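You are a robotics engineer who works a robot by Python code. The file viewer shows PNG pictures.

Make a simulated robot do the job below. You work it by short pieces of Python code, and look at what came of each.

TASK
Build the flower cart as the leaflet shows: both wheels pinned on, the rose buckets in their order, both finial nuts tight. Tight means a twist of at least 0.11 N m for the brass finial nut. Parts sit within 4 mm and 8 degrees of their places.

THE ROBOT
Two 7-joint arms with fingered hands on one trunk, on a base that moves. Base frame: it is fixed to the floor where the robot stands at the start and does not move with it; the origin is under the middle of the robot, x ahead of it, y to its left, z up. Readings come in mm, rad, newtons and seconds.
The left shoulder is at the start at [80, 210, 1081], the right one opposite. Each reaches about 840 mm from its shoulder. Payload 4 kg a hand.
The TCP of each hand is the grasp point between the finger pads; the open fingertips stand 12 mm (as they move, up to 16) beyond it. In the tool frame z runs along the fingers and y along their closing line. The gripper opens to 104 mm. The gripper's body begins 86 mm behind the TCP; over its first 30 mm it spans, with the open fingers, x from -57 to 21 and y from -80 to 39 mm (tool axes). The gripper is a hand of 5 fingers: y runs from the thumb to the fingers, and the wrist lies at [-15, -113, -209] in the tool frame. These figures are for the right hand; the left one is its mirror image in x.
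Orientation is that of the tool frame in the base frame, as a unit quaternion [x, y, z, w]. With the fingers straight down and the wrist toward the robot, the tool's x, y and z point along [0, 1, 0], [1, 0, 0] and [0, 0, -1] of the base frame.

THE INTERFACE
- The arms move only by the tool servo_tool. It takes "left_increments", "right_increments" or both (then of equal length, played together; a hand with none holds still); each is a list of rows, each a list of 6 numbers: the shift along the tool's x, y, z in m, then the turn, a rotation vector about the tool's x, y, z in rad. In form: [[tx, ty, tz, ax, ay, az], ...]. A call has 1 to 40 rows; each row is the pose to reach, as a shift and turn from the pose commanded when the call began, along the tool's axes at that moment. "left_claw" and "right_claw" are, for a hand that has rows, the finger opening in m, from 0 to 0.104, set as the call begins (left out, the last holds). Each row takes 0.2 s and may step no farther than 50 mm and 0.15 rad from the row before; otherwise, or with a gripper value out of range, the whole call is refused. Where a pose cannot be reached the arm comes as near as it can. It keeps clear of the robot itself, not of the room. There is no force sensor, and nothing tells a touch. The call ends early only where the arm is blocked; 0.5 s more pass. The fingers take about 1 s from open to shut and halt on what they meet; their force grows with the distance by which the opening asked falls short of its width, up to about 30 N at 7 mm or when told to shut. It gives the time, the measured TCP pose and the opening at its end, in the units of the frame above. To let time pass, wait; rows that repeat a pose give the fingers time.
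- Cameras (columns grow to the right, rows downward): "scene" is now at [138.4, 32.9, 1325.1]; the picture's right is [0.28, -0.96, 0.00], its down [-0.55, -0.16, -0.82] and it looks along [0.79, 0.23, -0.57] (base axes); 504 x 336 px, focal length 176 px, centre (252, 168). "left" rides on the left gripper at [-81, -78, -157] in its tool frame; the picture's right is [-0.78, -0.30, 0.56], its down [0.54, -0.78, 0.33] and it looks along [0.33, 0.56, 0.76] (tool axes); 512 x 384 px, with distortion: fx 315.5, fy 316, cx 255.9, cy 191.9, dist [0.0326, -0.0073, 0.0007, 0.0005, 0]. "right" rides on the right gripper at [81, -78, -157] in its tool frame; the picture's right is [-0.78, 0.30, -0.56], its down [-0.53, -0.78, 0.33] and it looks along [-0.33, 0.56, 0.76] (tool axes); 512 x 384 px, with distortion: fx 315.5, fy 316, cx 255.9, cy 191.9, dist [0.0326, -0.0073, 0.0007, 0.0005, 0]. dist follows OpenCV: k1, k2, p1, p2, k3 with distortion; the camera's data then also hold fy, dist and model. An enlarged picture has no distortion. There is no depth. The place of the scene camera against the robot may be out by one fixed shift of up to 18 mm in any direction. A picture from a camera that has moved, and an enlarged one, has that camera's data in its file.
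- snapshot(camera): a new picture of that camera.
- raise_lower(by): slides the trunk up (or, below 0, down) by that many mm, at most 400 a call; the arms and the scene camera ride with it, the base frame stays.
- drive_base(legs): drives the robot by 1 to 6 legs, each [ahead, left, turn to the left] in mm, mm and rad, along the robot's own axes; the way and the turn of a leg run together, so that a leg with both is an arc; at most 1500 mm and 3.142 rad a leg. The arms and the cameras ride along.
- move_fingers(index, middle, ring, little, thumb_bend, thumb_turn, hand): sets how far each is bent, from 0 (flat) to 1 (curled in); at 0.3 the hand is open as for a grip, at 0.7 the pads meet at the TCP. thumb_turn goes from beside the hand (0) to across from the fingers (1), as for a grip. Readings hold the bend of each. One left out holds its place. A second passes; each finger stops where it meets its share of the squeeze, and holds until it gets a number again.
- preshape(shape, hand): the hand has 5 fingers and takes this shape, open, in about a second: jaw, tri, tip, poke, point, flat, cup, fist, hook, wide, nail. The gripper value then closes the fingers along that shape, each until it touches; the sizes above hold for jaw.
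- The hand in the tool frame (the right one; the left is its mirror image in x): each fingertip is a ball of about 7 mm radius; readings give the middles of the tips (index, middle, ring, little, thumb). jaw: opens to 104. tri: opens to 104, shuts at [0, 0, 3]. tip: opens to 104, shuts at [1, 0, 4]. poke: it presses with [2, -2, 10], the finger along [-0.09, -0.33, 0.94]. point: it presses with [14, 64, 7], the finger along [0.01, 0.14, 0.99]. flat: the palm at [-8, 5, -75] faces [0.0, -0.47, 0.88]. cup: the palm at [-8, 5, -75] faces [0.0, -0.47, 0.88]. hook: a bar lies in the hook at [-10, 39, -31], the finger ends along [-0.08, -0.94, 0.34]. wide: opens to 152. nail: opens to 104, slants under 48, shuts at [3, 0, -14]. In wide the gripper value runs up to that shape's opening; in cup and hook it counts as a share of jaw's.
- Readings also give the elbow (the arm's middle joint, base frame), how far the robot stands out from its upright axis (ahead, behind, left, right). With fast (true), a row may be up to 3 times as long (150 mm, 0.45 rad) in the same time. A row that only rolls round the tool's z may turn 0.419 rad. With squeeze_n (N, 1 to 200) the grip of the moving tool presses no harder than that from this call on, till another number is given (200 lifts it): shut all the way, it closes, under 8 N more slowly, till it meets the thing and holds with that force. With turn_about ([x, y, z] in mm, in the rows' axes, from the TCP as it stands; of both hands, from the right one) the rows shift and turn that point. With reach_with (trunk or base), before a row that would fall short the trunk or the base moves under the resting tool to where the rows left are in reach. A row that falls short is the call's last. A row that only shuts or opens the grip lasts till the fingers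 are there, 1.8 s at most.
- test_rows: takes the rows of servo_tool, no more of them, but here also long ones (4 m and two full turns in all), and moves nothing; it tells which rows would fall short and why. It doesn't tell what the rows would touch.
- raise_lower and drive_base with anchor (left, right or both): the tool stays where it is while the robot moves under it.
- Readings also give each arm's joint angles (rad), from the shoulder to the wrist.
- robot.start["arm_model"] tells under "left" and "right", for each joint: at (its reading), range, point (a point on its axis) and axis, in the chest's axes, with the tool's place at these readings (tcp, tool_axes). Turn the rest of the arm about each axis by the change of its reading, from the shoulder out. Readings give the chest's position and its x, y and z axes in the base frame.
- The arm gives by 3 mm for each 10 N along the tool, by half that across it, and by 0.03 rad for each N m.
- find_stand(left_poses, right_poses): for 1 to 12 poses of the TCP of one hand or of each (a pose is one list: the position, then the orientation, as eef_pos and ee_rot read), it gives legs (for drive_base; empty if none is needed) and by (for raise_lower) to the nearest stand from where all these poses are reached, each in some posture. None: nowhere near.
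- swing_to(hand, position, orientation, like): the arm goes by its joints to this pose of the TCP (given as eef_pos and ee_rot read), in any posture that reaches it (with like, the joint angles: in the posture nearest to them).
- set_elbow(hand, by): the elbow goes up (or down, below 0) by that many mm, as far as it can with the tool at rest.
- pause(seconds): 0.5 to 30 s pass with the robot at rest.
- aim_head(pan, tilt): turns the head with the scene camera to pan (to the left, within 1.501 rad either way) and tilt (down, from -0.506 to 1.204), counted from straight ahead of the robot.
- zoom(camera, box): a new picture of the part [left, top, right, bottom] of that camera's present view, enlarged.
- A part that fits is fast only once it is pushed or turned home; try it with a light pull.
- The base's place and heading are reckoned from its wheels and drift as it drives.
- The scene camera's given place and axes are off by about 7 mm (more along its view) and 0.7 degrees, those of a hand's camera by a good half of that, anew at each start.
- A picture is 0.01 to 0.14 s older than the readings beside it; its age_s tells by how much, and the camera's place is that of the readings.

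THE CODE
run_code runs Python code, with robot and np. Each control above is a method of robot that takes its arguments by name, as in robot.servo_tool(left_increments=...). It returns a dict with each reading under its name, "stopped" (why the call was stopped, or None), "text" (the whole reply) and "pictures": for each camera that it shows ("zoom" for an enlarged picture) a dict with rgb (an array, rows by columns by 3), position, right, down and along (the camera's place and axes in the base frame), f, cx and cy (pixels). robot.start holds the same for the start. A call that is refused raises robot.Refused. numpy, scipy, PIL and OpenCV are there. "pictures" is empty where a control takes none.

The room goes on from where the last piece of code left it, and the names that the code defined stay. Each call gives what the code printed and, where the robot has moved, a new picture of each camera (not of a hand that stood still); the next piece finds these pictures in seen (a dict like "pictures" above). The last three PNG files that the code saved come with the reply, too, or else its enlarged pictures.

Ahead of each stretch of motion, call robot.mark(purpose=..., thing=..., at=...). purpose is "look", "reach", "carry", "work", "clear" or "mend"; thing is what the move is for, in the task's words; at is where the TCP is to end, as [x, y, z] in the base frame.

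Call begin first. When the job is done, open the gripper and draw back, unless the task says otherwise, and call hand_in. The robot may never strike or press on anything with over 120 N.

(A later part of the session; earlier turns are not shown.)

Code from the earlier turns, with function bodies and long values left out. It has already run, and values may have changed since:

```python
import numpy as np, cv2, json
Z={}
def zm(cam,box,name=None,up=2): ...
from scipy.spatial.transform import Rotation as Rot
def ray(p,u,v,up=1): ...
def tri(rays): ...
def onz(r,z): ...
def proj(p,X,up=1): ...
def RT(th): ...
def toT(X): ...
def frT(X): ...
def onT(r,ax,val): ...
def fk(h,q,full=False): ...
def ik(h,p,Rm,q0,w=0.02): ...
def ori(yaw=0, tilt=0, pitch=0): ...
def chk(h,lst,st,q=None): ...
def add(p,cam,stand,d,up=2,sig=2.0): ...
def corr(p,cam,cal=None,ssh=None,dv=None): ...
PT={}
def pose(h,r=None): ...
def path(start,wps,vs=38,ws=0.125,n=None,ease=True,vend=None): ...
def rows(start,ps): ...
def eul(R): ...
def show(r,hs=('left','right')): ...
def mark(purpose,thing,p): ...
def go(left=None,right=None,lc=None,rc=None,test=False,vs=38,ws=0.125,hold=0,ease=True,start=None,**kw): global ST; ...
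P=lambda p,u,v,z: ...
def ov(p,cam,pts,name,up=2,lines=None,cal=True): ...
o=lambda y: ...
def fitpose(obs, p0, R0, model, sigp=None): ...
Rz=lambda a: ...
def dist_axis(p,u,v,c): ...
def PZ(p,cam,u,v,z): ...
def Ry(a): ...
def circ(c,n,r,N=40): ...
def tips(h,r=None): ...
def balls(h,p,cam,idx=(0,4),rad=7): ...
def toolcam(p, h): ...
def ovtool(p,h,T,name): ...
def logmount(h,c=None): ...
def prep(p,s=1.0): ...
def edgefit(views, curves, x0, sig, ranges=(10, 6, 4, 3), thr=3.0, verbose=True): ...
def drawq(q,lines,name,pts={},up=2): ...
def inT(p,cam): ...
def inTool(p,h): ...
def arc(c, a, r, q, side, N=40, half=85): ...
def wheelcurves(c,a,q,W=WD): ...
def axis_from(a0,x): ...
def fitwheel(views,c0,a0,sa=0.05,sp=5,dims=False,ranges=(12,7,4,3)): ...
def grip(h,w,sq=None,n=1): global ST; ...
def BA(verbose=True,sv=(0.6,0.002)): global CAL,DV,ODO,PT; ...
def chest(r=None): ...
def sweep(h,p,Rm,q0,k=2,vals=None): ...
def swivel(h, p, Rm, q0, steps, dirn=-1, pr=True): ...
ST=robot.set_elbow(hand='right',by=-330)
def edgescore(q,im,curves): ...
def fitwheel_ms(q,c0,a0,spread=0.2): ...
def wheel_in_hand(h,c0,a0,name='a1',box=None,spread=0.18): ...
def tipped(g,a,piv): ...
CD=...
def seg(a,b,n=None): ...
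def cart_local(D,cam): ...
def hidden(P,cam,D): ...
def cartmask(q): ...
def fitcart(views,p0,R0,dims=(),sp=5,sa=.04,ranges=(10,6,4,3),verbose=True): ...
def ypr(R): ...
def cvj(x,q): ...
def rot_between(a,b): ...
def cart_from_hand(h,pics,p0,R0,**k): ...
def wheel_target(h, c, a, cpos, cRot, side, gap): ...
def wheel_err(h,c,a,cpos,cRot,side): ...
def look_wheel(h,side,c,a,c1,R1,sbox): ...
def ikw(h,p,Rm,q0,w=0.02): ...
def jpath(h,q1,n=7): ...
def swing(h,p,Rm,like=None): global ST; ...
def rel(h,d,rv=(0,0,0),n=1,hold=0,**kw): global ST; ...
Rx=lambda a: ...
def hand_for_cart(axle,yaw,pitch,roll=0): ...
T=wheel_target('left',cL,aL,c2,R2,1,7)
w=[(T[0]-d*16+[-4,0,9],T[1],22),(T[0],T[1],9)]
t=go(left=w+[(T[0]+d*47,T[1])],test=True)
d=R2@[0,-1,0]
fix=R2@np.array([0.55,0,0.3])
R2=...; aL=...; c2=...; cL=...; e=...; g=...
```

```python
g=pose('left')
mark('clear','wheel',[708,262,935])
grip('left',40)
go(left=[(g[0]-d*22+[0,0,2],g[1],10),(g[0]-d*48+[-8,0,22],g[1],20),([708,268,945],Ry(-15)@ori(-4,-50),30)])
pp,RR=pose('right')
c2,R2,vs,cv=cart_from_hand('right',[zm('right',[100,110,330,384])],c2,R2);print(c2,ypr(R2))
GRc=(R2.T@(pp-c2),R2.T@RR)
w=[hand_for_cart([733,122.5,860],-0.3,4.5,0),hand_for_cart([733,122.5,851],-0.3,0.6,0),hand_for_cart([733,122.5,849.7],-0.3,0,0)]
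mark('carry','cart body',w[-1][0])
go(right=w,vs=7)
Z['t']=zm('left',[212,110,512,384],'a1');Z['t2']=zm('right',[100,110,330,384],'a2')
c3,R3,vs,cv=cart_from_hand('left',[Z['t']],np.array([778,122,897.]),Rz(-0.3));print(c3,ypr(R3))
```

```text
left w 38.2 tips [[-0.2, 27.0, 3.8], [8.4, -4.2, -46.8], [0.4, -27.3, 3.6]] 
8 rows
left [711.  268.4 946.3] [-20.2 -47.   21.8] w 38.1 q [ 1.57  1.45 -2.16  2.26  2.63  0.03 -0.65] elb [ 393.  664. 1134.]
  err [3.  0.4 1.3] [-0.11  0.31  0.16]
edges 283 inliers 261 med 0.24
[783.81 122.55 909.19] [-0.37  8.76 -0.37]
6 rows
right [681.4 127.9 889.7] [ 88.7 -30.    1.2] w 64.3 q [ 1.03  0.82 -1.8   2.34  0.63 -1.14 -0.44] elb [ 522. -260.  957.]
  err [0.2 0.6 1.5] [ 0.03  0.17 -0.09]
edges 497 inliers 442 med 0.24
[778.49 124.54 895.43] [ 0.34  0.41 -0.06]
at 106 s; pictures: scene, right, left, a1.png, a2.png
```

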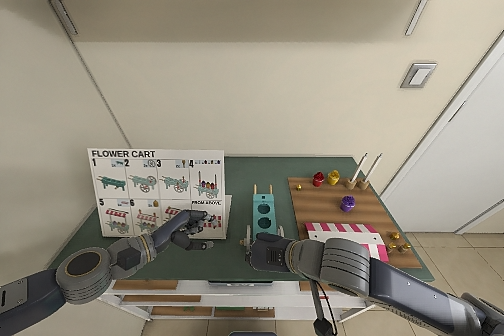

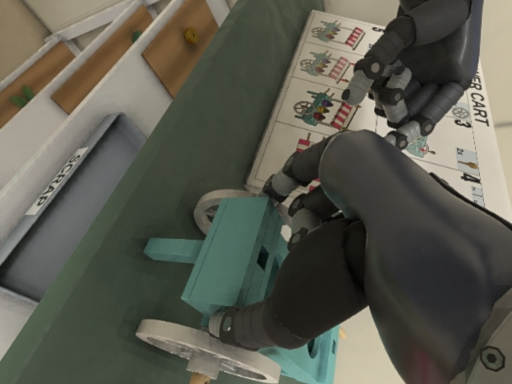

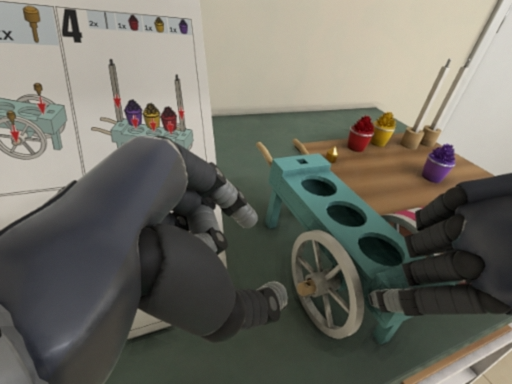

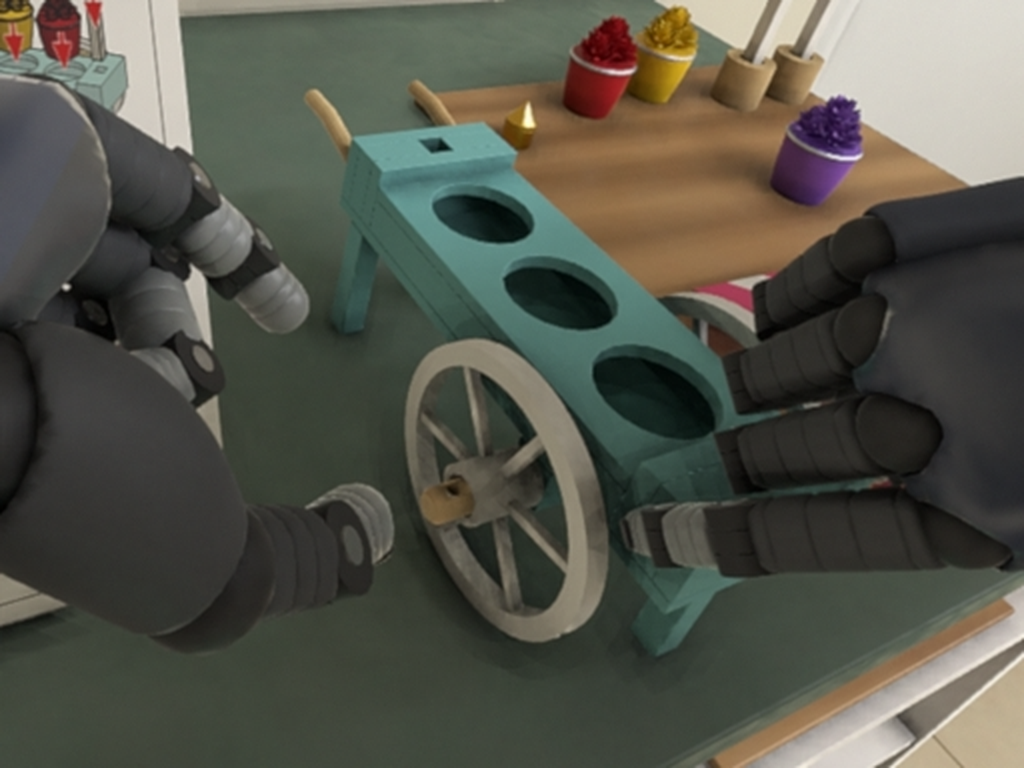

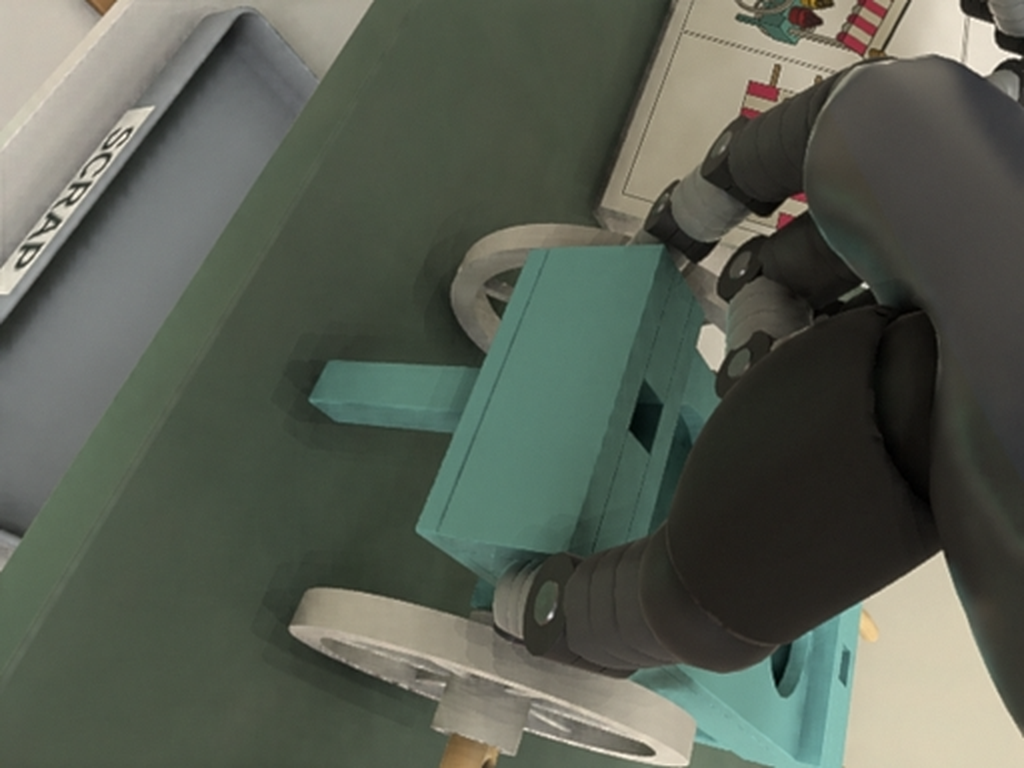

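```python
g=pose('right')
mark('clear','cart body',g[0]+[-5,0,55])
grip('right',92)
wr=[(g[0]+[-6,0,50],g[1],22),([680,-80,975],ori(70,-15)),([690,-330,975],ori(35,10)),([690,-460,950],ori(12,22))]
t=go(right=wr,test=True)
if 'every row' in t['text']:
    mark('reach','pin',[690,-460,950])
    go(right=wr,vs=40,ws=.125)
    Z['S14']=zm('scene',[222,178,312,278]);q=inT(Z['S14'],'scene');c3,R3,_D,cv=fitcart([q],c3,R3);print(c3,ypr(R3));drawq(q,cv(q),'a1')
    p1=toT(PT['pin1']);p2=toT(PT['pin2'])
    RpL=ori(-15,-22)
    wl=[([722,150,995],ori(-15,-30,8)),([728,-120,960],ori(-15,-22)),(p1+[-4,6,45],RpL)]
    go(left=wl+[(p1+[0,0,-5],RpL)],test=True)
```

```text
right w 95.0 tips [[-0.4, 53.2, 3.9], [-7.7, -3.0, -47.0], [-0.5, -54.3, 2.8]] 
20 rows: every row is in reach
right fingertips at the last pose, as now bent (base frame): [[859.0, -120.0, 943.0], [828.0, -174.0, 988.0], [837.0, -192.0, 990.0], [842.0, -203.0, 991.0], [772.0, -182.0, 944.0]]
21 rows
right [ 689.5 -459.3  947.5] [12.3 22.1  0.3] w 95.0 q [ 1.56  1.31 -0.96  0.74  1.69 -1.74 -0.89] elb [ 412. -346. 1069.]
  err [-0.5  0.7 -2.5] [ 0.14 -0.26  0.21]
edges 688 inliers 645 med 0.24
[777.46 123.19 893.77] [0.22 0.07 0.37]
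18 rows: left hand would fall short: row 2, 3, 4, 5, 6, 7, 8, 9, 10, 11, 12, 13, 14, 15, 16, 17, 18 (row 2: the arm would meet the robot's body; short by 11.0 mm and 0.035 rad; another posture of the arm reaches the last pose; with reach_with the robot looks for a place from which the rows are in reach)
left fingertips at the last pose, as now bent (base frame): [[805.0, 44.0, 836.0], [770.0, 66.0, 880.0], [764.0, 84.0, 882.0], [761.0, 96.0, 884.0], [750.0, 37.0, 837.0]]
at 113 s; pictures: scene, right, a1.png
```

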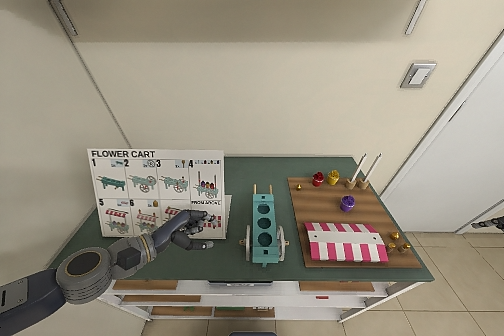

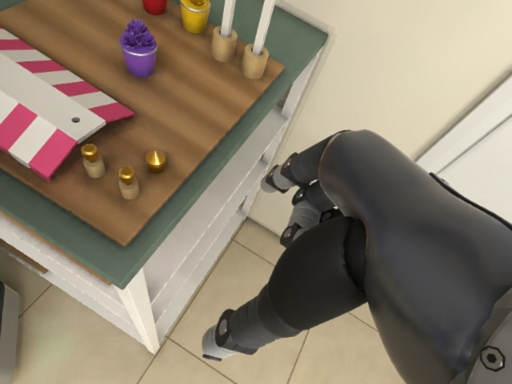

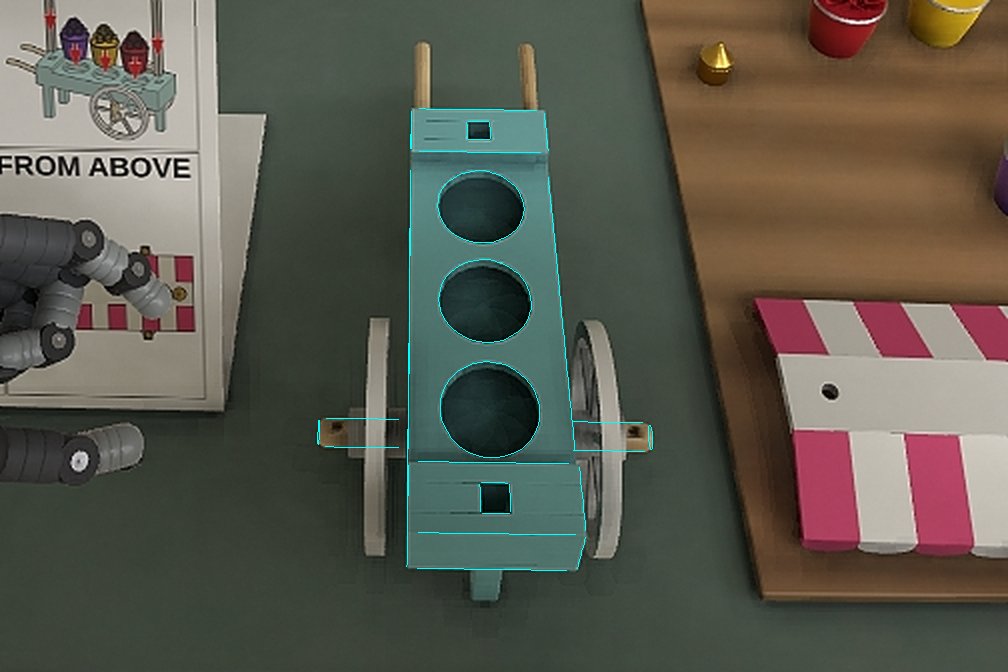

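```python
for mid in ([([740,215,965],ori(-20,-35,12)),([770,100,970],ori(-20,-25,0)),([750,-120,950],ori(-17,-22))],
            [([760,200,975],ori(-25,-25,5)),([790,60,970],ori(-25,-18,0)),([755,-130,945],ori(-18,-22))],
            [([725,240,955],ori(-20,-25,8)),([770,100,960],ori(-20,-20,0)),([750,-120,940],ori(-17,-22))]):
    go(left=mid+[(p1+[-4,6,45],RpL),(p1+[0,0,-5],RpL)],test=True)
ql=ikw('left',p1+[-4,6,45],RpL,[-0.6,1.4,-1.3,0.6,0.5,-0.9,1.3]);jpath('left',ql)
```

```text
19 rows: left hand would fall short: row 3, 4, 5, 6, 7, 8, 9, 10, 11, 12, 13, 14, 15, 16, 17, 18, 19 (row 3: the arm would meet the robot's body; short by 28.0 mm and 0.105 rad; another posture of the arm reaches the last pose; with reach_with the robot looks for a place from which the rows are in reach)
left fingertips at the last pose, as now bent (base frame): [[805.0, 44.0, 836.0], [770.0, 66.0, 880.0], [764.0, 84.0, 882.0], [761.0, 96.0, 884.0], [750.0, 37.0, 837.0]]
20 rows: left hand would fall short: row 3, 4, 5, 6, 7, 8, 9, 10, 11, 12, 13, 14, 15, 16, 17, 18, 19, 20 (row 3: the arm would meet the robot's body; short by 22.0 mm and 0.157 rad; another posture of the arm reaches the last pose; with reach_with the robot looks for a place from which the rows are in reach)
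left fingertips at the last pose, as now bent (base frame): [[805.0, 44.0, 836.0], [770.0, 66.0, 880.0], [764.0, 84.0, 882.0], [761.0, 96.0, 884.0], [750.0, 37.0, 837.0]]
21 rows: left hand would fall short: row 3, 4, 5, 6, 7, 8, 9, 10, 11, 12, 13, 14, 15, 16, 17, 18, 19, 20, 21 (row 3: the arm would meet the robot's body; short by 8.0 mm and 0.122 rad; another posture of the arm reaches the last pose; with reach_with the robot looks for a place from which the rows are in reach)
left fingertips at the last pose, as now bent (base frame): [[805.0, 44.0, 836.0], [770.0, 66.0, 880.0], [764.0, 84.0, 882.0], [761.0, 96.0, 884.0], [750.0, 37.0, 837.0]]
left q [-0.86  1.32 -1.23  0.63  0.61 -1.02  1.46] e 0.0 0.0 elb [ 620.  155. 1078.] wr [ 643. -144. 1080.]
tcp [707. 264. 947.] [-21. -47.  22.] elb [ 391.  657. 1135.] wr [ 577.  442. 1039.] cam [ 594.  338. 1085.]
tcp [753. 209. 930.] [-37. -41.  22.] elb [ 509.  642. 1126.] wr [ 674.  408. 1035.] cam [ 658.  300. 1071.]
tcp [797. 131. 917.] [-45. -35.  16.] elb [ 612.  581. 1117.] wr [ 756.  327. 1046.] cam [ 719.  221. 1069.]
tcp [829.  32. 912.] [-45. -30.  10.] elb [ 682.  485. 1107.] wr [ 800.  212. 1066.] cam [ 757.  106. 1075.]
tcp [834. -80. 913.] [-39. -27.   5.] elb [ 708.  369. 1097.] wr [ 796.   82. 1084.] cam [ 760.  -27. 1083.]
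tcp [ 801. -185.  910.] [-28. -24.   1.] elb [ 686.  253. 1087.] wr [ 742.  -42. 1091.] cam [ 724. -156. 1084.]
tcp [ 729. -263.  892.] [-15. -22.   0.] elb [ 620.  155. 1078.] wr [ 643. -144. 1080.] cam [ 649. -259. 1068.]
at 113 s; pictures: scene
```

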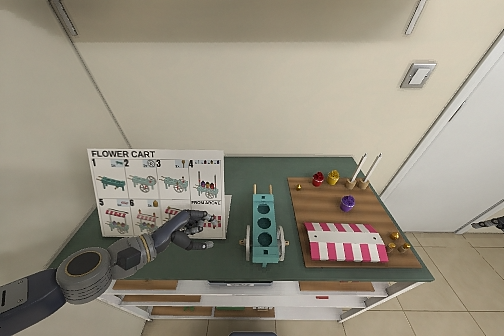

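```python
for tp in ([745,-170,1010],[750,-60,1020],[735,-220,990]):
    ql=ikw('left',tp,RpL,[-0.6,1.5,-1.3,0.9,0.8,-1.1,1.2]);jpath('left',ql,9);print()
```

```text
left q [-0.49  1.48 -1.27  1.16  0.8  -1.32  1.47] e 0.0 0.0 elb [ 688.  239. 1125.] wr [ 659.  -52. 1198.]
tcp [707. 264. 947.] [-21. -47.  22.] elb [ 391.  657. 1135.] wr [ 577.  442. 1039.] cam [ 594.  338. 1085.]
tcp [714. 219. 944.] [-35. -45.  21.] elb [ 467.  654. 1134.] wr [ 634.  421. 1043.] cam [ 623.  315. 1085.]
tcp [720. 177. 935.] [-44. -41.  15.] elb [ 540.  631. 1133.] wr [ 687.  381. 1054.] cam [ 653.  276. 1086.]
tcp [732. 134. 926.] [-47. -37.   7.] elb [ 605.  590. 1132.] wr [ 729.  323. 1072.] cam [ 681.  220. 1091.]
tcp [749.  85. 924.] [-46. -31.   1.] elb [ 657.  534. 1131.] wr [ 755.  252. 1095.] cam [ 701.  150. 1100.]
tcp [766.  26. 933.] [-42. -25.  -3.] elb [ 694.  466. 1130.] wr [ 760.  173. 1121.] cam [ 711.   69. 1113.]
tcp [774. -40. 952.] [-35. -21.  -4.] elb [ 712.  391. 1128.] wr [ 746.   93. 1148.] cam [ 709.  -15. 1132.]
tcp [ 768. -108.  980.] [-26. -20.  -2.] elb [ 710.  313. 1127.] wr [ 711.   17. 1175.] cam [ 694.  -96. 1157.]
tcp [ 745. -170. 1010.] [-15. -22.  -0.] elb [ 688.  239. 1125.] wr [ 659.  -52. 1198.] cam [ 665. -166. 1186.]

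left q [-0.15  1.43 -1.24  1.58  0.84 -1.43  1.48] e 0.0 0.0 elb [ 710.  339. 1111.] wr [ 664.   58. 1208.]
tcp [707. 264. 947.] [-21. -47.  22.] elb [ 391.  657. 1135.] wr [ 577.  442. 1039.] cam [ 594.  338. 1085.]
tcp [697. 214. 956.] [-37. -47.  22.] elb [ 454.  655. 1133.] wr [ 621.  420. 1048.] cam [ 609.  315. 1094.]
tcp [684. 175. 952.] [-46. -45.  16.] elb [ 516.  640. 1130.] wr [ 660.  385. 1062.] cam [ 625.  283. 1101.]
tcp [679. 145. 944.] [-49. -41.   7.] elb [ 573.  612. 1127.] wr [ 691.  339. 1081.] cam [ 641.  240. 1107.]
tcp [687. 116. 937.] [-47. -35.  -1.] elb [ 623.  572. 1123.] wr [ 711.  286. 1103.] cam [ 654.  187. 1114.]
tcp [706.  81. 940.] [-43. -28.  -6.] elb [ 663.  523. 1120.] wr [ 718.  227. 1128.] cam [ 664.  126. 1123.]
tcp [727.  38. 955.] [-36. -22.  -7.] elb [ 692.  466. 1117.] wr [ 712.  168. 1154.] cam [ 671.   62. 1138.]
tcp [743. -11. 983.] [-27. -20.  -4.] elb [ 708.  404. 1114.] wr [ 694.  111. 1182.] cam [ 673.   -1. 1163.]
tcp [ 750.  -60. 1020.] [-15. -22.  -0.] elb [ 710.  339. 1111.] wr [ 664.   58. 1208.] cam [ 670.  -56. 1196.]

left q [-0.66  1.47 -1.29  0.94  0.77 -1.24  1.47] e 0.0 0.0 elb [ 664.  194. 1125.] wr [ 649. -101. 1178.]
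tcp [707. 264. 947.] [-21. -47.  22.] elb [ 391.  657. 1135.] wr [ 577.  442. 1039.] cam [ 594.  338. 1085.]
tcp [724. 222. 938.] [-34. -44.  21.] elb [ 473.  652. 1134.] wr [ 641.  422. 1039.] cam [ 630.  315. 1079.]
tcp [740. 177. 926.] [-42. -40.  15.] elb [ 551.  625. 1133.] wr [ 701.  378. 1048.] cam [ 669.  272. 1078.]
tcp [760. 126. 918.] [-46. -35.   8.] elb [ 619.  577. 1132.] wr [ 748.  314. 1065.] cam [ 702.  210. 1082.]
tcp [781.  66. 917.] [-45. -30.   2.] elb [ 671.  512. 1131.] wr [ 775.  234. 1087.] cam [ 725.  130. 1091.]
tcp [794.  -4. 927.] [-41. -25.  -1.] elb [ 703.  435. 1129.] wr [ 779.  145. 1113.] cam [ 733.   40. 1105.]
tcp [794. -81. 946.] [-35. -21.  -2.] elb [ 713.  352. 1128.] wr [ 759.   55. 1138.] cam [ 724.  -53. 1124.]
tcp [ 775. -156.  968.] [-26. -21.  -1.] elb [ 700.  270. 1126.] wr [ 714.  -29. 1161.] cam [ 698. -141. 1145.]
tcp [ 735. -220.  990.] [-15. -22.  -0.] elb [ 664.  194. 1125.] wr [ 649. -101. 1178.] cam [ 655. -216. 1166.]
at 113 s; pictures: none, as the robot has not moved
```

```python
g=pose('left')
w=[(g[0]+[10,5,52],g[1])]
t=go(left=w,test=True)
if 'every row' in t['text']:
    mark('reach','pin',p1)
    go(left=w,lc=30,vs=25)
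    ql=ikw('left',[735,-215,975],RpL,[-0.66,1.47,-1.29,0.94,0.77,-1.24,1.47]);jpath('left',ql,9)
```

```text
3 rows: every row is in reach
left fingertips at the last pose, as now bent (base frame): [[579.0, 539.0, 1001.0], [530.0, 568.0, 1020.0], [523.0, 584.0, 1012.0], [518.0, 595.0, 1008.0], [528.0, 522.0, 988.0]]
4 rows
left [718.9 272.8 994.9] [-20.3 -46.7  21.9] w 29.9 q [ 1.56  1.66 -1.99  2.31  2.73 -0.   -0.5 ] elb [ 394.  661. 1191.]
  err [-0.3  1.2 -2.7] [ 0.3   0.01 -0.  ]
left q [-0.64  1.44 -1.3   0.97  0.75 -1.22  1.49] e 0.0 0.0 elb [ 666.  200. 1116.] wr [ 649.  -96. 1163.]
tcp [716. 271. 998.] [-20. -47.  22.] elb [ 395.  657. 1194.] wr [ 585.  448. 1092.] cam [ 603.  344. 1137.]
tcp [733. 222. 996.] [-35. -44.  22.] elb [ 476.  652. 1184.] wr [ 649.  422. 1096.] cam [ 639.  315. 1137.]
tcp [749. 171. 989.] [-43. -41.  17.] elb [ 554.  625. 1175.] wr [ 705.  374. 1105.] cam [ 674.  269. 1138.]
tcp [765. 115. 980.] [-46. -36.  11.] elb [ 621.  577. 1165.] wr [ 747.  308. 1119.] cam [ 704.  204. 1140.]
tcp [781.  52. 975.] [-45. -32.   6.] elb [ 672.  513. 1155.] wr [ 770.  230. 1133.] cam [ 723.  126. 1143.]
tcp [790. -17. 973.] [-41. -28.   2.] elb [ 704.  437. 1145.] wr [ 772.  144. 1148.] cam [ 729.   38. 1148.]
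tcp [788. -89. 974.] [-34. -25.  -0.] elb [ 714.  355. 1135.] wr [ 752.   58. 1159.] cam [ 720.  -52. 1151.]
tcp [ 770. -157.  976.] [-25. -23.  -1.] elb [ 701.  274. 1126.] wr [ 711.  -24. 1165.] cam [ 696. -137. 1153.]
tcp [ 735. -215.  975.] [-15. -22.  -0.] elb [ 666.  200. 1116.] wr [ 649.  -96. 1163.] cam [ 655. -211. 1151.]
at 115 s; pictures: scene, left
```

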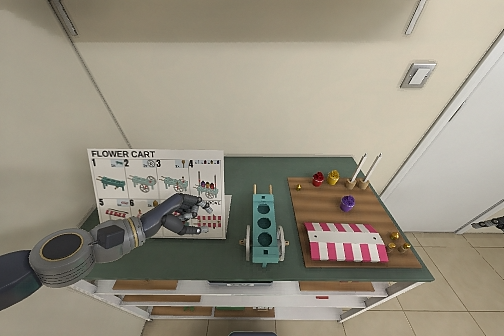

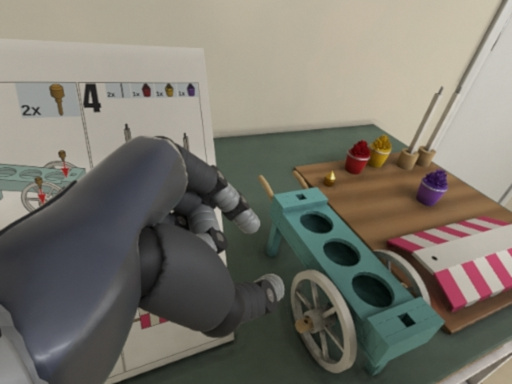

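```python
Z['L15']=zm('left',[240,160,480,384])
swing('left',[735,-225,955],RpL,ql)
go(left=[(p1+[-1,4,28],RpL)],vs=25)
print(ST['left_fingertips'])
Z['L16']=zm('left',[205,195,365,335],'a1');Z['R16']=zm('right',[50,110,190,215],'a2')
```

```text
left [ 736.5 -226.   955. ] [-15.  -21.7  -0.1] w 29.9 q [-0.69  1.4  -1.26  0.92  0.69 -1.21  1.48] elb [ 658.  195. 1098.]
6 rows
left [ 730.1 -265.5  875.5] [-14.9 -22.1  -0.2] w 29.9 q [-0.87  1.31 -1.26  0.61  0.62 -0.99  1.48] elb [ 620.  155. 1072.]
  err [-1.6 -0.5  0.3] [-0.08  0.21 -0.01]
[[-0.4, 22.0, 4.3], [9.9, -3.9, -47.1], [24.6, -7.2, -55.4], [36.4, -8.0, -61.8], [0.1, -23.2, 2.9]]
at 122 s; pictures: scene, left, a1.png, a2.png
```

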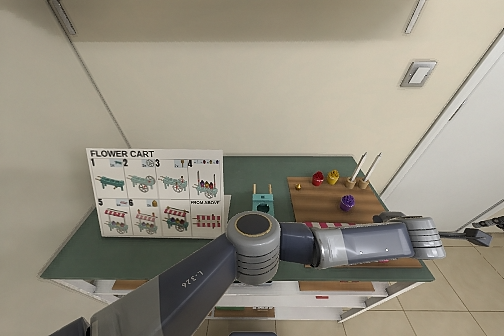

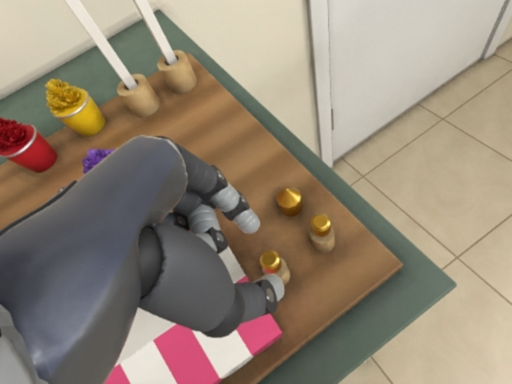

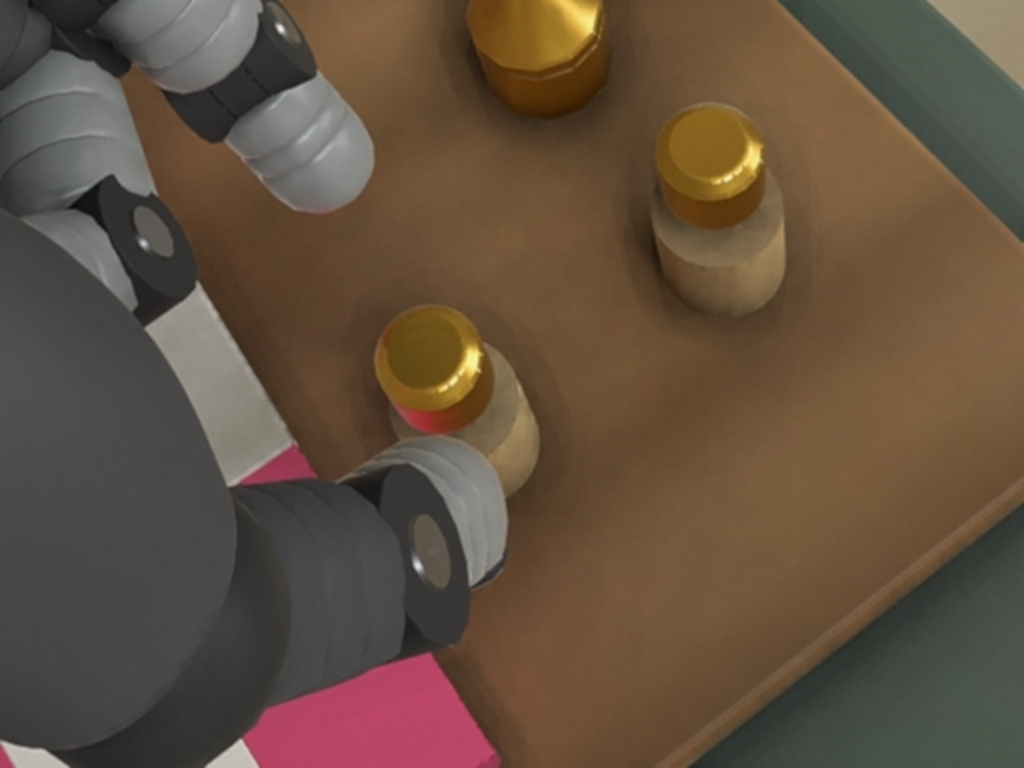

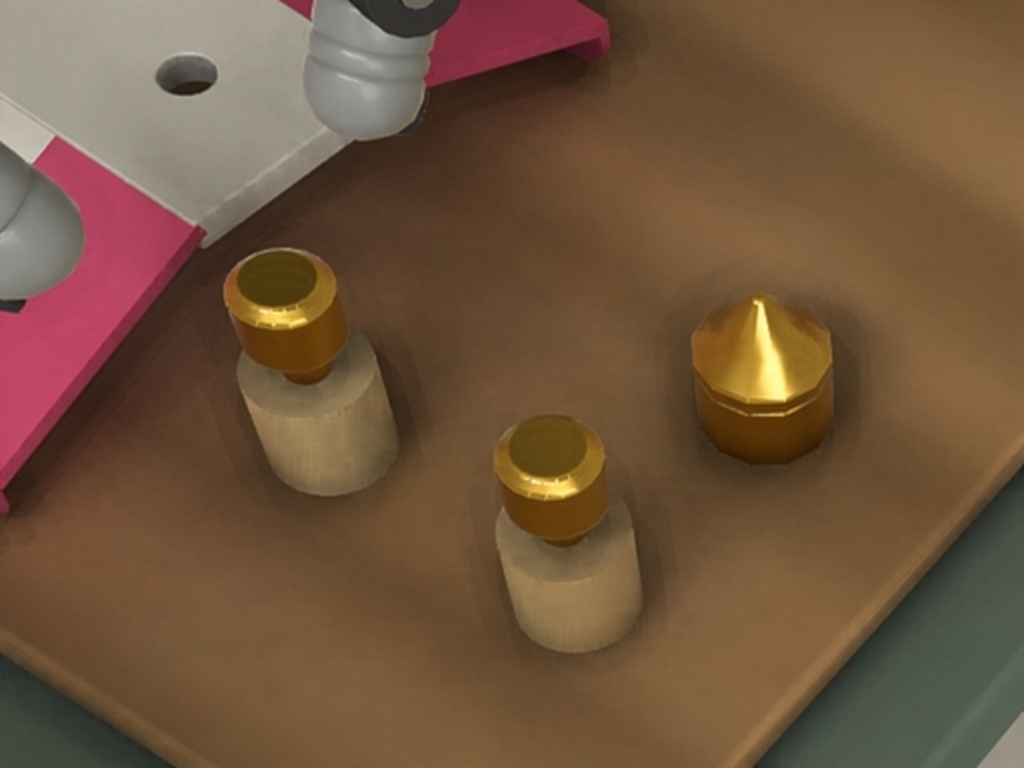

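```python
add(Z['R16'],'right',1,dict(pin1=(277,278),pin2=(549,447),nutR=(758,298),aHR=(186,74),rRN=(201,223),aFR=(607,19)));add(Z['L16'],'left',1,dict(pin1=(428,349),pin2=(709,146)))
BA(['pin1','pin2','nutR'],sv=(0.8,0.002))
p1=toT(PT['pin1']);p2=toT(PT['pin2']);nR=toT(PT['nutR'])
def lathe(c,a,prof,q,arcs=(),sil=()):
    # c top centre, a axis pointing down the part; arcs: (depth,radius,side or 0 for full,half); sil: (d0,r0,d1,r1)
    C=[]
    for dd,r,s,hf in arcs: C.append(circ(c+a*dd,a,r,36) if s==0 else arc(c+a*dd,a,r,q,s,20,hf))
    for d0,r0,d1,r1 in sil:
        m=c+a*(d0+d1)/2;v=q['position']-m;h_=v@a;v=v-a*h_;D=np.linalg.norm(v);v/=D;w=np.cross(a,v);k=(r1-r0)/(d1-d0);cs=np.clip(((r0+r1)/2+k*h_)/D,-.99,.99)
        for t in (1,-1):
            u=v*cs+t*w*np.sqrt(1-cs*cs);C.append(seg(c+a*d0+u*r0,c+a*d1+u*r1,max(6,int((d1-d0)*1.5))))
    return C
q=inT(Z['R16'],'right');dn=np.array([0,0,-1.])
def pc(x,q):
    C=[]
    for c_ in (x[:3],x[3:6]):
        C+=lathe(c_,dn,None,q,[(0,x[6],0,0),(x[8],x[7],1,85),(x[9],x[7],1,75),(x[10],x[11],1,85),(x[12],x[11],1,70)],[(x[8],x[7],x[9],x[7]),(x[10],x[11],x[12],x[11])])
    return C
x=edgefit([q],pc,np.r_[p1,p2,5,7,2,12,20,9,39.5],[1,1,.2,1,1,.2,1,1,1,2,2,1,1],(10,6,4,3));print(x);drawq(q,pc(x,q),'a1')
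def nc(x,q): return lathe(x[:3],dn,None,q,[(x[4],x[3],1,85),(x[5],x[3],1,75)],[(x[4],x[3],x[5],x[3]),(0.5,.8,x[4],x[3])])
x=edgefit([q],nc,np.r_[nR,10,15,30.5],[.5,.5,.2,1,2,2],(10,6,4,3));print(x);drawq(q,nc(x,q),'a2')
pp,RR=pose('left');print('pin1 by left tool frame',pp+RR@(lambda o,d:o+d*((RR.T@(p1-pp)-o)@d))(*ray(inTool(Z['L16'],'left'),428,349,2)))
```

```text
rms 0.6 bad [('nutR', 'scene', [-3.6, 0.4])]
left [ 0.7 -1.6 -3.6] [-0.16  0.04  0.07] sd [0.8 0.8 1. ] [0.11 0.11 0.1 ]
right [ 2.3  0.3 -2.6] [-0.19  0.09  0.2 ] sd [0.8 0.6 0.9] [0.08 0.11 0.08]
scene [-4.3  6.1 12. ] [-0.25 -0.01 -0.07] sd [1.3 1.4 1.3] [0.12 0.12 0.11]
pin1 [ 732.9 -268.9  847.6] [0.7 0.6 0.9]
nutR [ 776.  -313.9  838. ] [0.8 0.6 1. ]
pin2 [ 733.7 -313.7  846.7] [0.7 0.6 0.9]
Traceback (most recent call last):
  File "code71", line 20, in <module>
    x=edgefit([q],pc,np.r_[p1,p2,5,7,2,12,20,9,39.5],[1,1,.2,1,1,.2,1,1,1,2,2,1,1],(10,6,4,3));print(x);drawq(q,pc(x,q),'a1')
  File "code34", line 27, in edgefit
    s_=least_squares(f,x,x_scale=sig,loss='cauchy',f_scale=max(1.0,rg/4));x=s_.x
  File "code34", line 25, in f
    res.append((((proj(q,cache[id(q)][ci])-e)*n).sum(1))[ok]/0.7)
                  ~~~~~~~~~~~~~~~~~~~~~~~~^~
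ValueError: operands could not be broadcast together with shapes (14,2) (15,2)
at 122 s; pictures: none, as the robot has not moved
```

```python
def lathe(c,a,prof,q,arcs=(),sil=(),ns=14):
    C=[]
    for dd,r,s,hf in arcs: C.append(circ(c+a*dd,a,r,36) if s==0 else arc(c+a*dd,a,r,q,s,20,hf))
    for d0,r0,d1,r1 in sil:
        m=c+a*(d0+d1)/2;v=q['position']-m;h_=v@a;v=v-a*h_;D=np.linalg.norm(v);v/=D;w=np.cross(a,v);k=(r1-r0)/(d1-d0);cs=np.clip(((r0+r1)/2+k*h_)/D,-.99,.99)
        for t in (1,-1):
            u=v*cs+t*w*np.sqrt(1-cs*cs);C.append(seg(c+a*d0+u*r0,c+a*d1+u*r1,ns))
    return C
x=edgefit([q],pc,np.r_[p1,p2,5,7,2,12,20,9,39.5],[1,1,.2,1,1,.2,1,1,1,2,2,1,1],(10,6,4,3));print(x);drawq(q,pc(x,q),'a1')
def nc(x,q): return lathe(x[:3],dn,None,q,[(x[4],x[3],1,85),(x[5],x[3],1,75)],[(x[4],x[3],x[5],x[3]),(0.5,.8,x[4],x[3])])
x=edgefit([q],nc,np.r_[nR,10,15,30.5],[.5,.5,.2,1,2,2],(10,6,4,3));print(x);drawq(q,nc(x,q),'a2')
def onray(q,u,v,X):
    o,d=ray(q,u,v,2);return o+d*((X-o)@d)
pp,RR=pose('left');p1L=pp+RR@onray(inTool(Z['L16'],'left'),428,349,RR.T@(p1-pp));print('pin1 by left tool frame',p1L)
```

```text
edges 333 inliers 308 med 0.26
[ 732.92 -267.82  847.58  733.85 -312.66  846.68    5.04    6.87    2.59   12.6    20.34    9.07   40.41]
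edges 94 inliers 88 med 0.26
[ 775.39 -313.87  837.96   10.16   11.4    27.91]
pin1 by left tool frame [ 732.06 -269.82  847.28]
at 122 s; pictures: a1.png, a2.png
```

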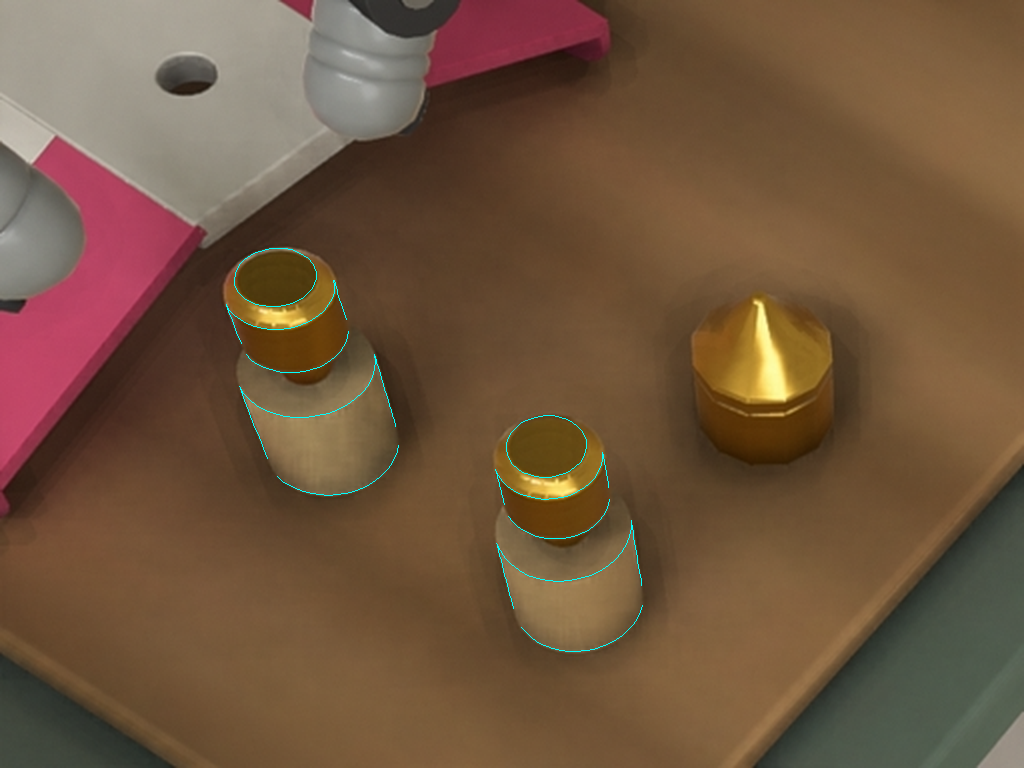

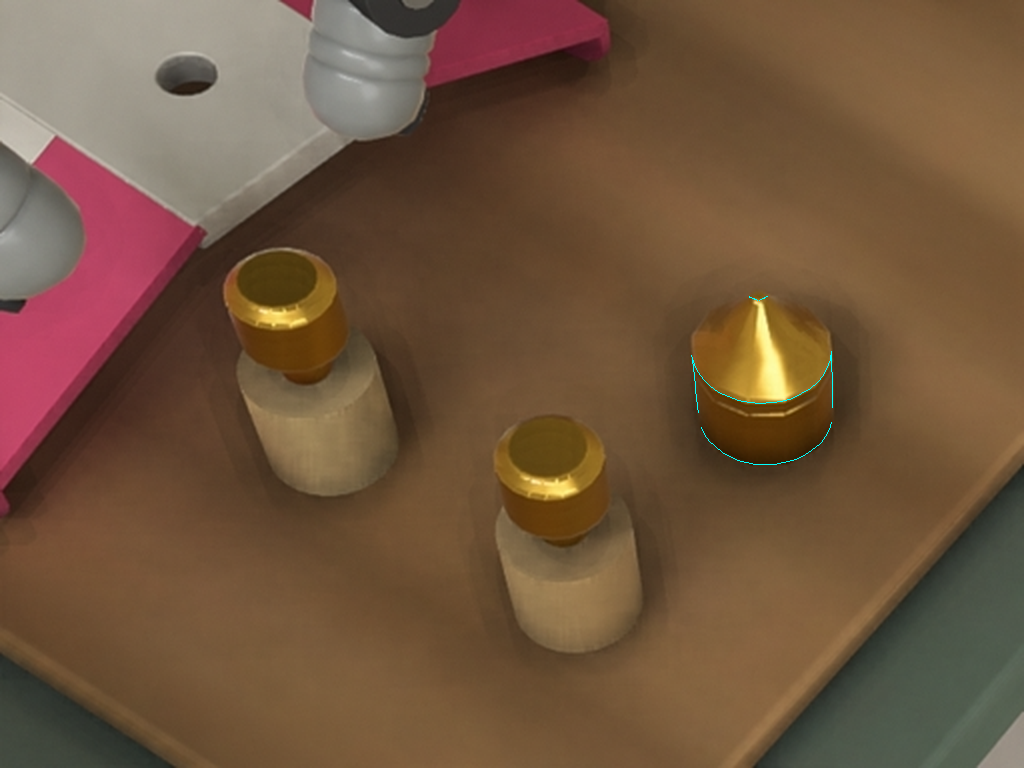

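```python
gp=p1L+[0,0,-7]-RpL@[0,-2,3.2]
go(left=[(gp+[0,0,9],RpL,12),(gp,RpL,6)])
print(ST['left_fingertips'])
PIN=dict(rt=5.0,r=6.95,d1=2.3,d2=12.6)
def pinhead(c,a,q): return lathe(c,a,None,q,[(0,PIN['rt'],0,0),(PIN['d1'],PIN['r'],0,0),(PIN['d2'],PIN['r'],1,75)],[(PIN['d1'],PIN['r'],PIN['d2'],PIN['r'])])
pp,RR=pose('left')
Z['t']=zm('left',[210,200,320,300]);q=inTool(Z['t'],'left');a_=RR.T@dn
x=edgefit([q],lambda x,q:pinhead(x,a_,q),RR.T@(p1L-pp),[1.5,1.5,1.5],(20,12,6,4));print('grip pt',x+7*a_);drawq(q,pinhead(x,a_,q),'a1')
Z['t2']=zm('right',[50,110,150,200]);q=inT(Z['t2'],'right');drawq(q,pinhead(p1,dn,q)+balls('left',Z['t2'],'right'),'a2')
```

```text
5 rows
left [ 733.4 -269.   842.4] [-15.2 -21.9   0.3] w 29.9 q [-0.92  1.27 -1.26  0.5   0.6  -0.9   1.48] elb [ 608.  151. 1061.]
  err [-0.9  0.2 -0.8] [ 0.01 -0.27 -0.09]
[[-0.4, 22.0, 4.3], [9.9, -3.9, -47.1], [24.6, -7.2, -55.4], [36.4, -8.0, -61.8], [0.1, -23.2, 2.9]]
edges 115 inliers 87 med 0.32
grip pt [ 0.93 -1.48  2.41]
at 123 s; pictures: scene, left, a1.png, a2.png
```

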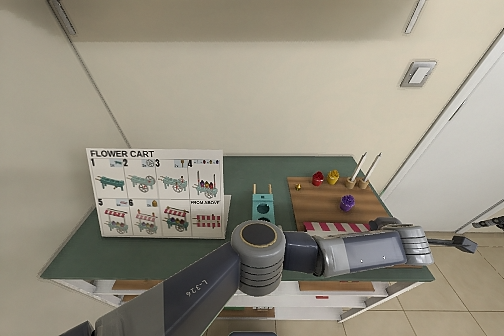

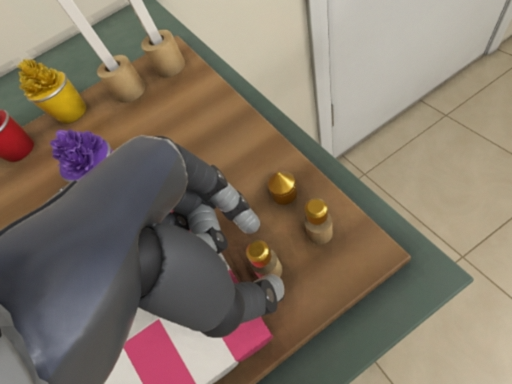

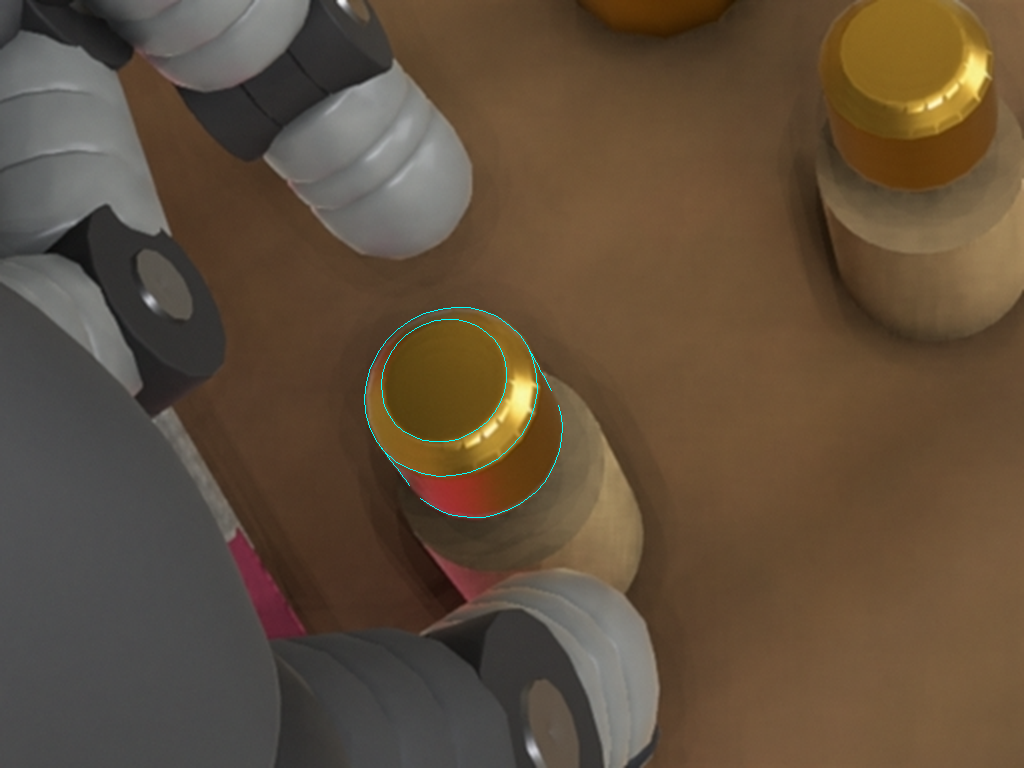

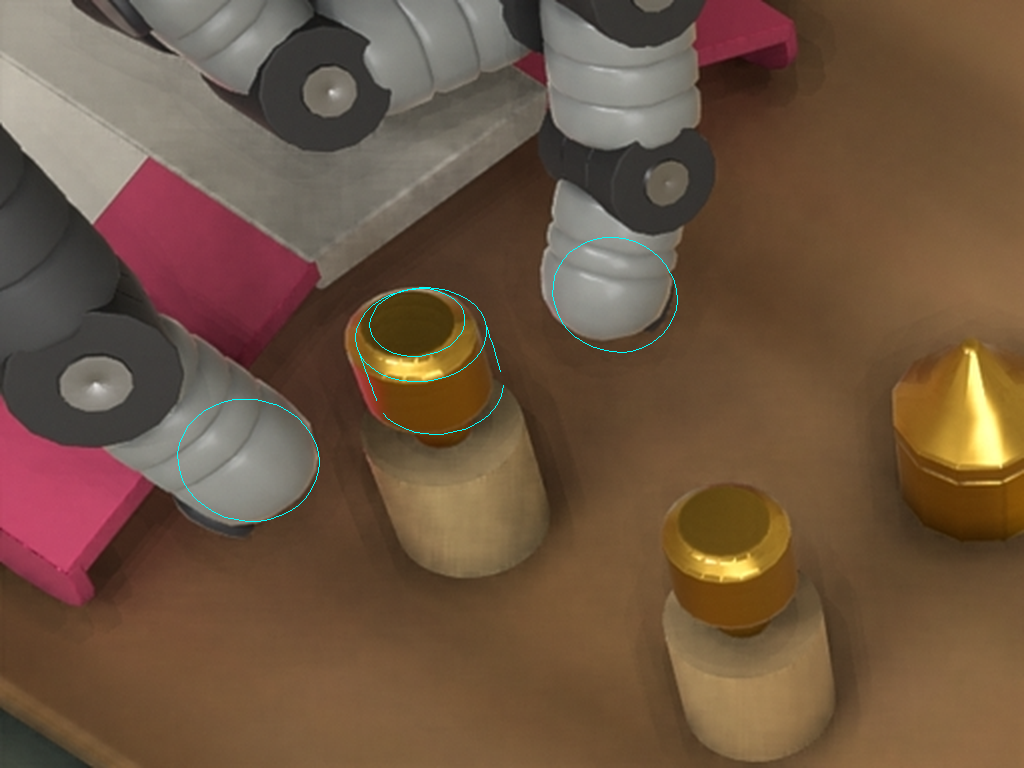

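```python
rel('left',[0.8,0.2,-0.6]) if False else None
grip('left',0,7)
g=pose('left')
mark('carry','pin',g[0]+[0,0,50])
go(left=[(g[0]+[0,0,24],g[1],7),(g[0]+[0,3,50],g[1],16)])
print(ST['left_fingertips'])
Z['L17']=zm('left',[210,200,330,310],'a1');Z['R17']=zm('right',[10,75,150,200],'a2')
```

```text
left w 8.3 tips [[-1.4, 10.6, 4.3], [8.8, -4.3, -52.0], [0.6, -11.8, 2.7]] 
7 rows
left [ 736.2 -264.8  894.5] [-15.2 -22.    0.4] w 8.1 q [-0.87  1.34 -1.26  0.61  0.64 -1.01  1.46] elb [ 623.  156. 1080.]
  err [2.6 1.3 1.8] [-0.1  -0.05  0.01]
[[-1.4, 10.6, 4.3], [8.2, -2.6, -58.1], [24.8, -5.3, -65.9], [36.9, -5.5, -70.7], [0.6, -11.8, 2.7]]
at 127 s; pictures: scene, left, a1.png, a2.png
```

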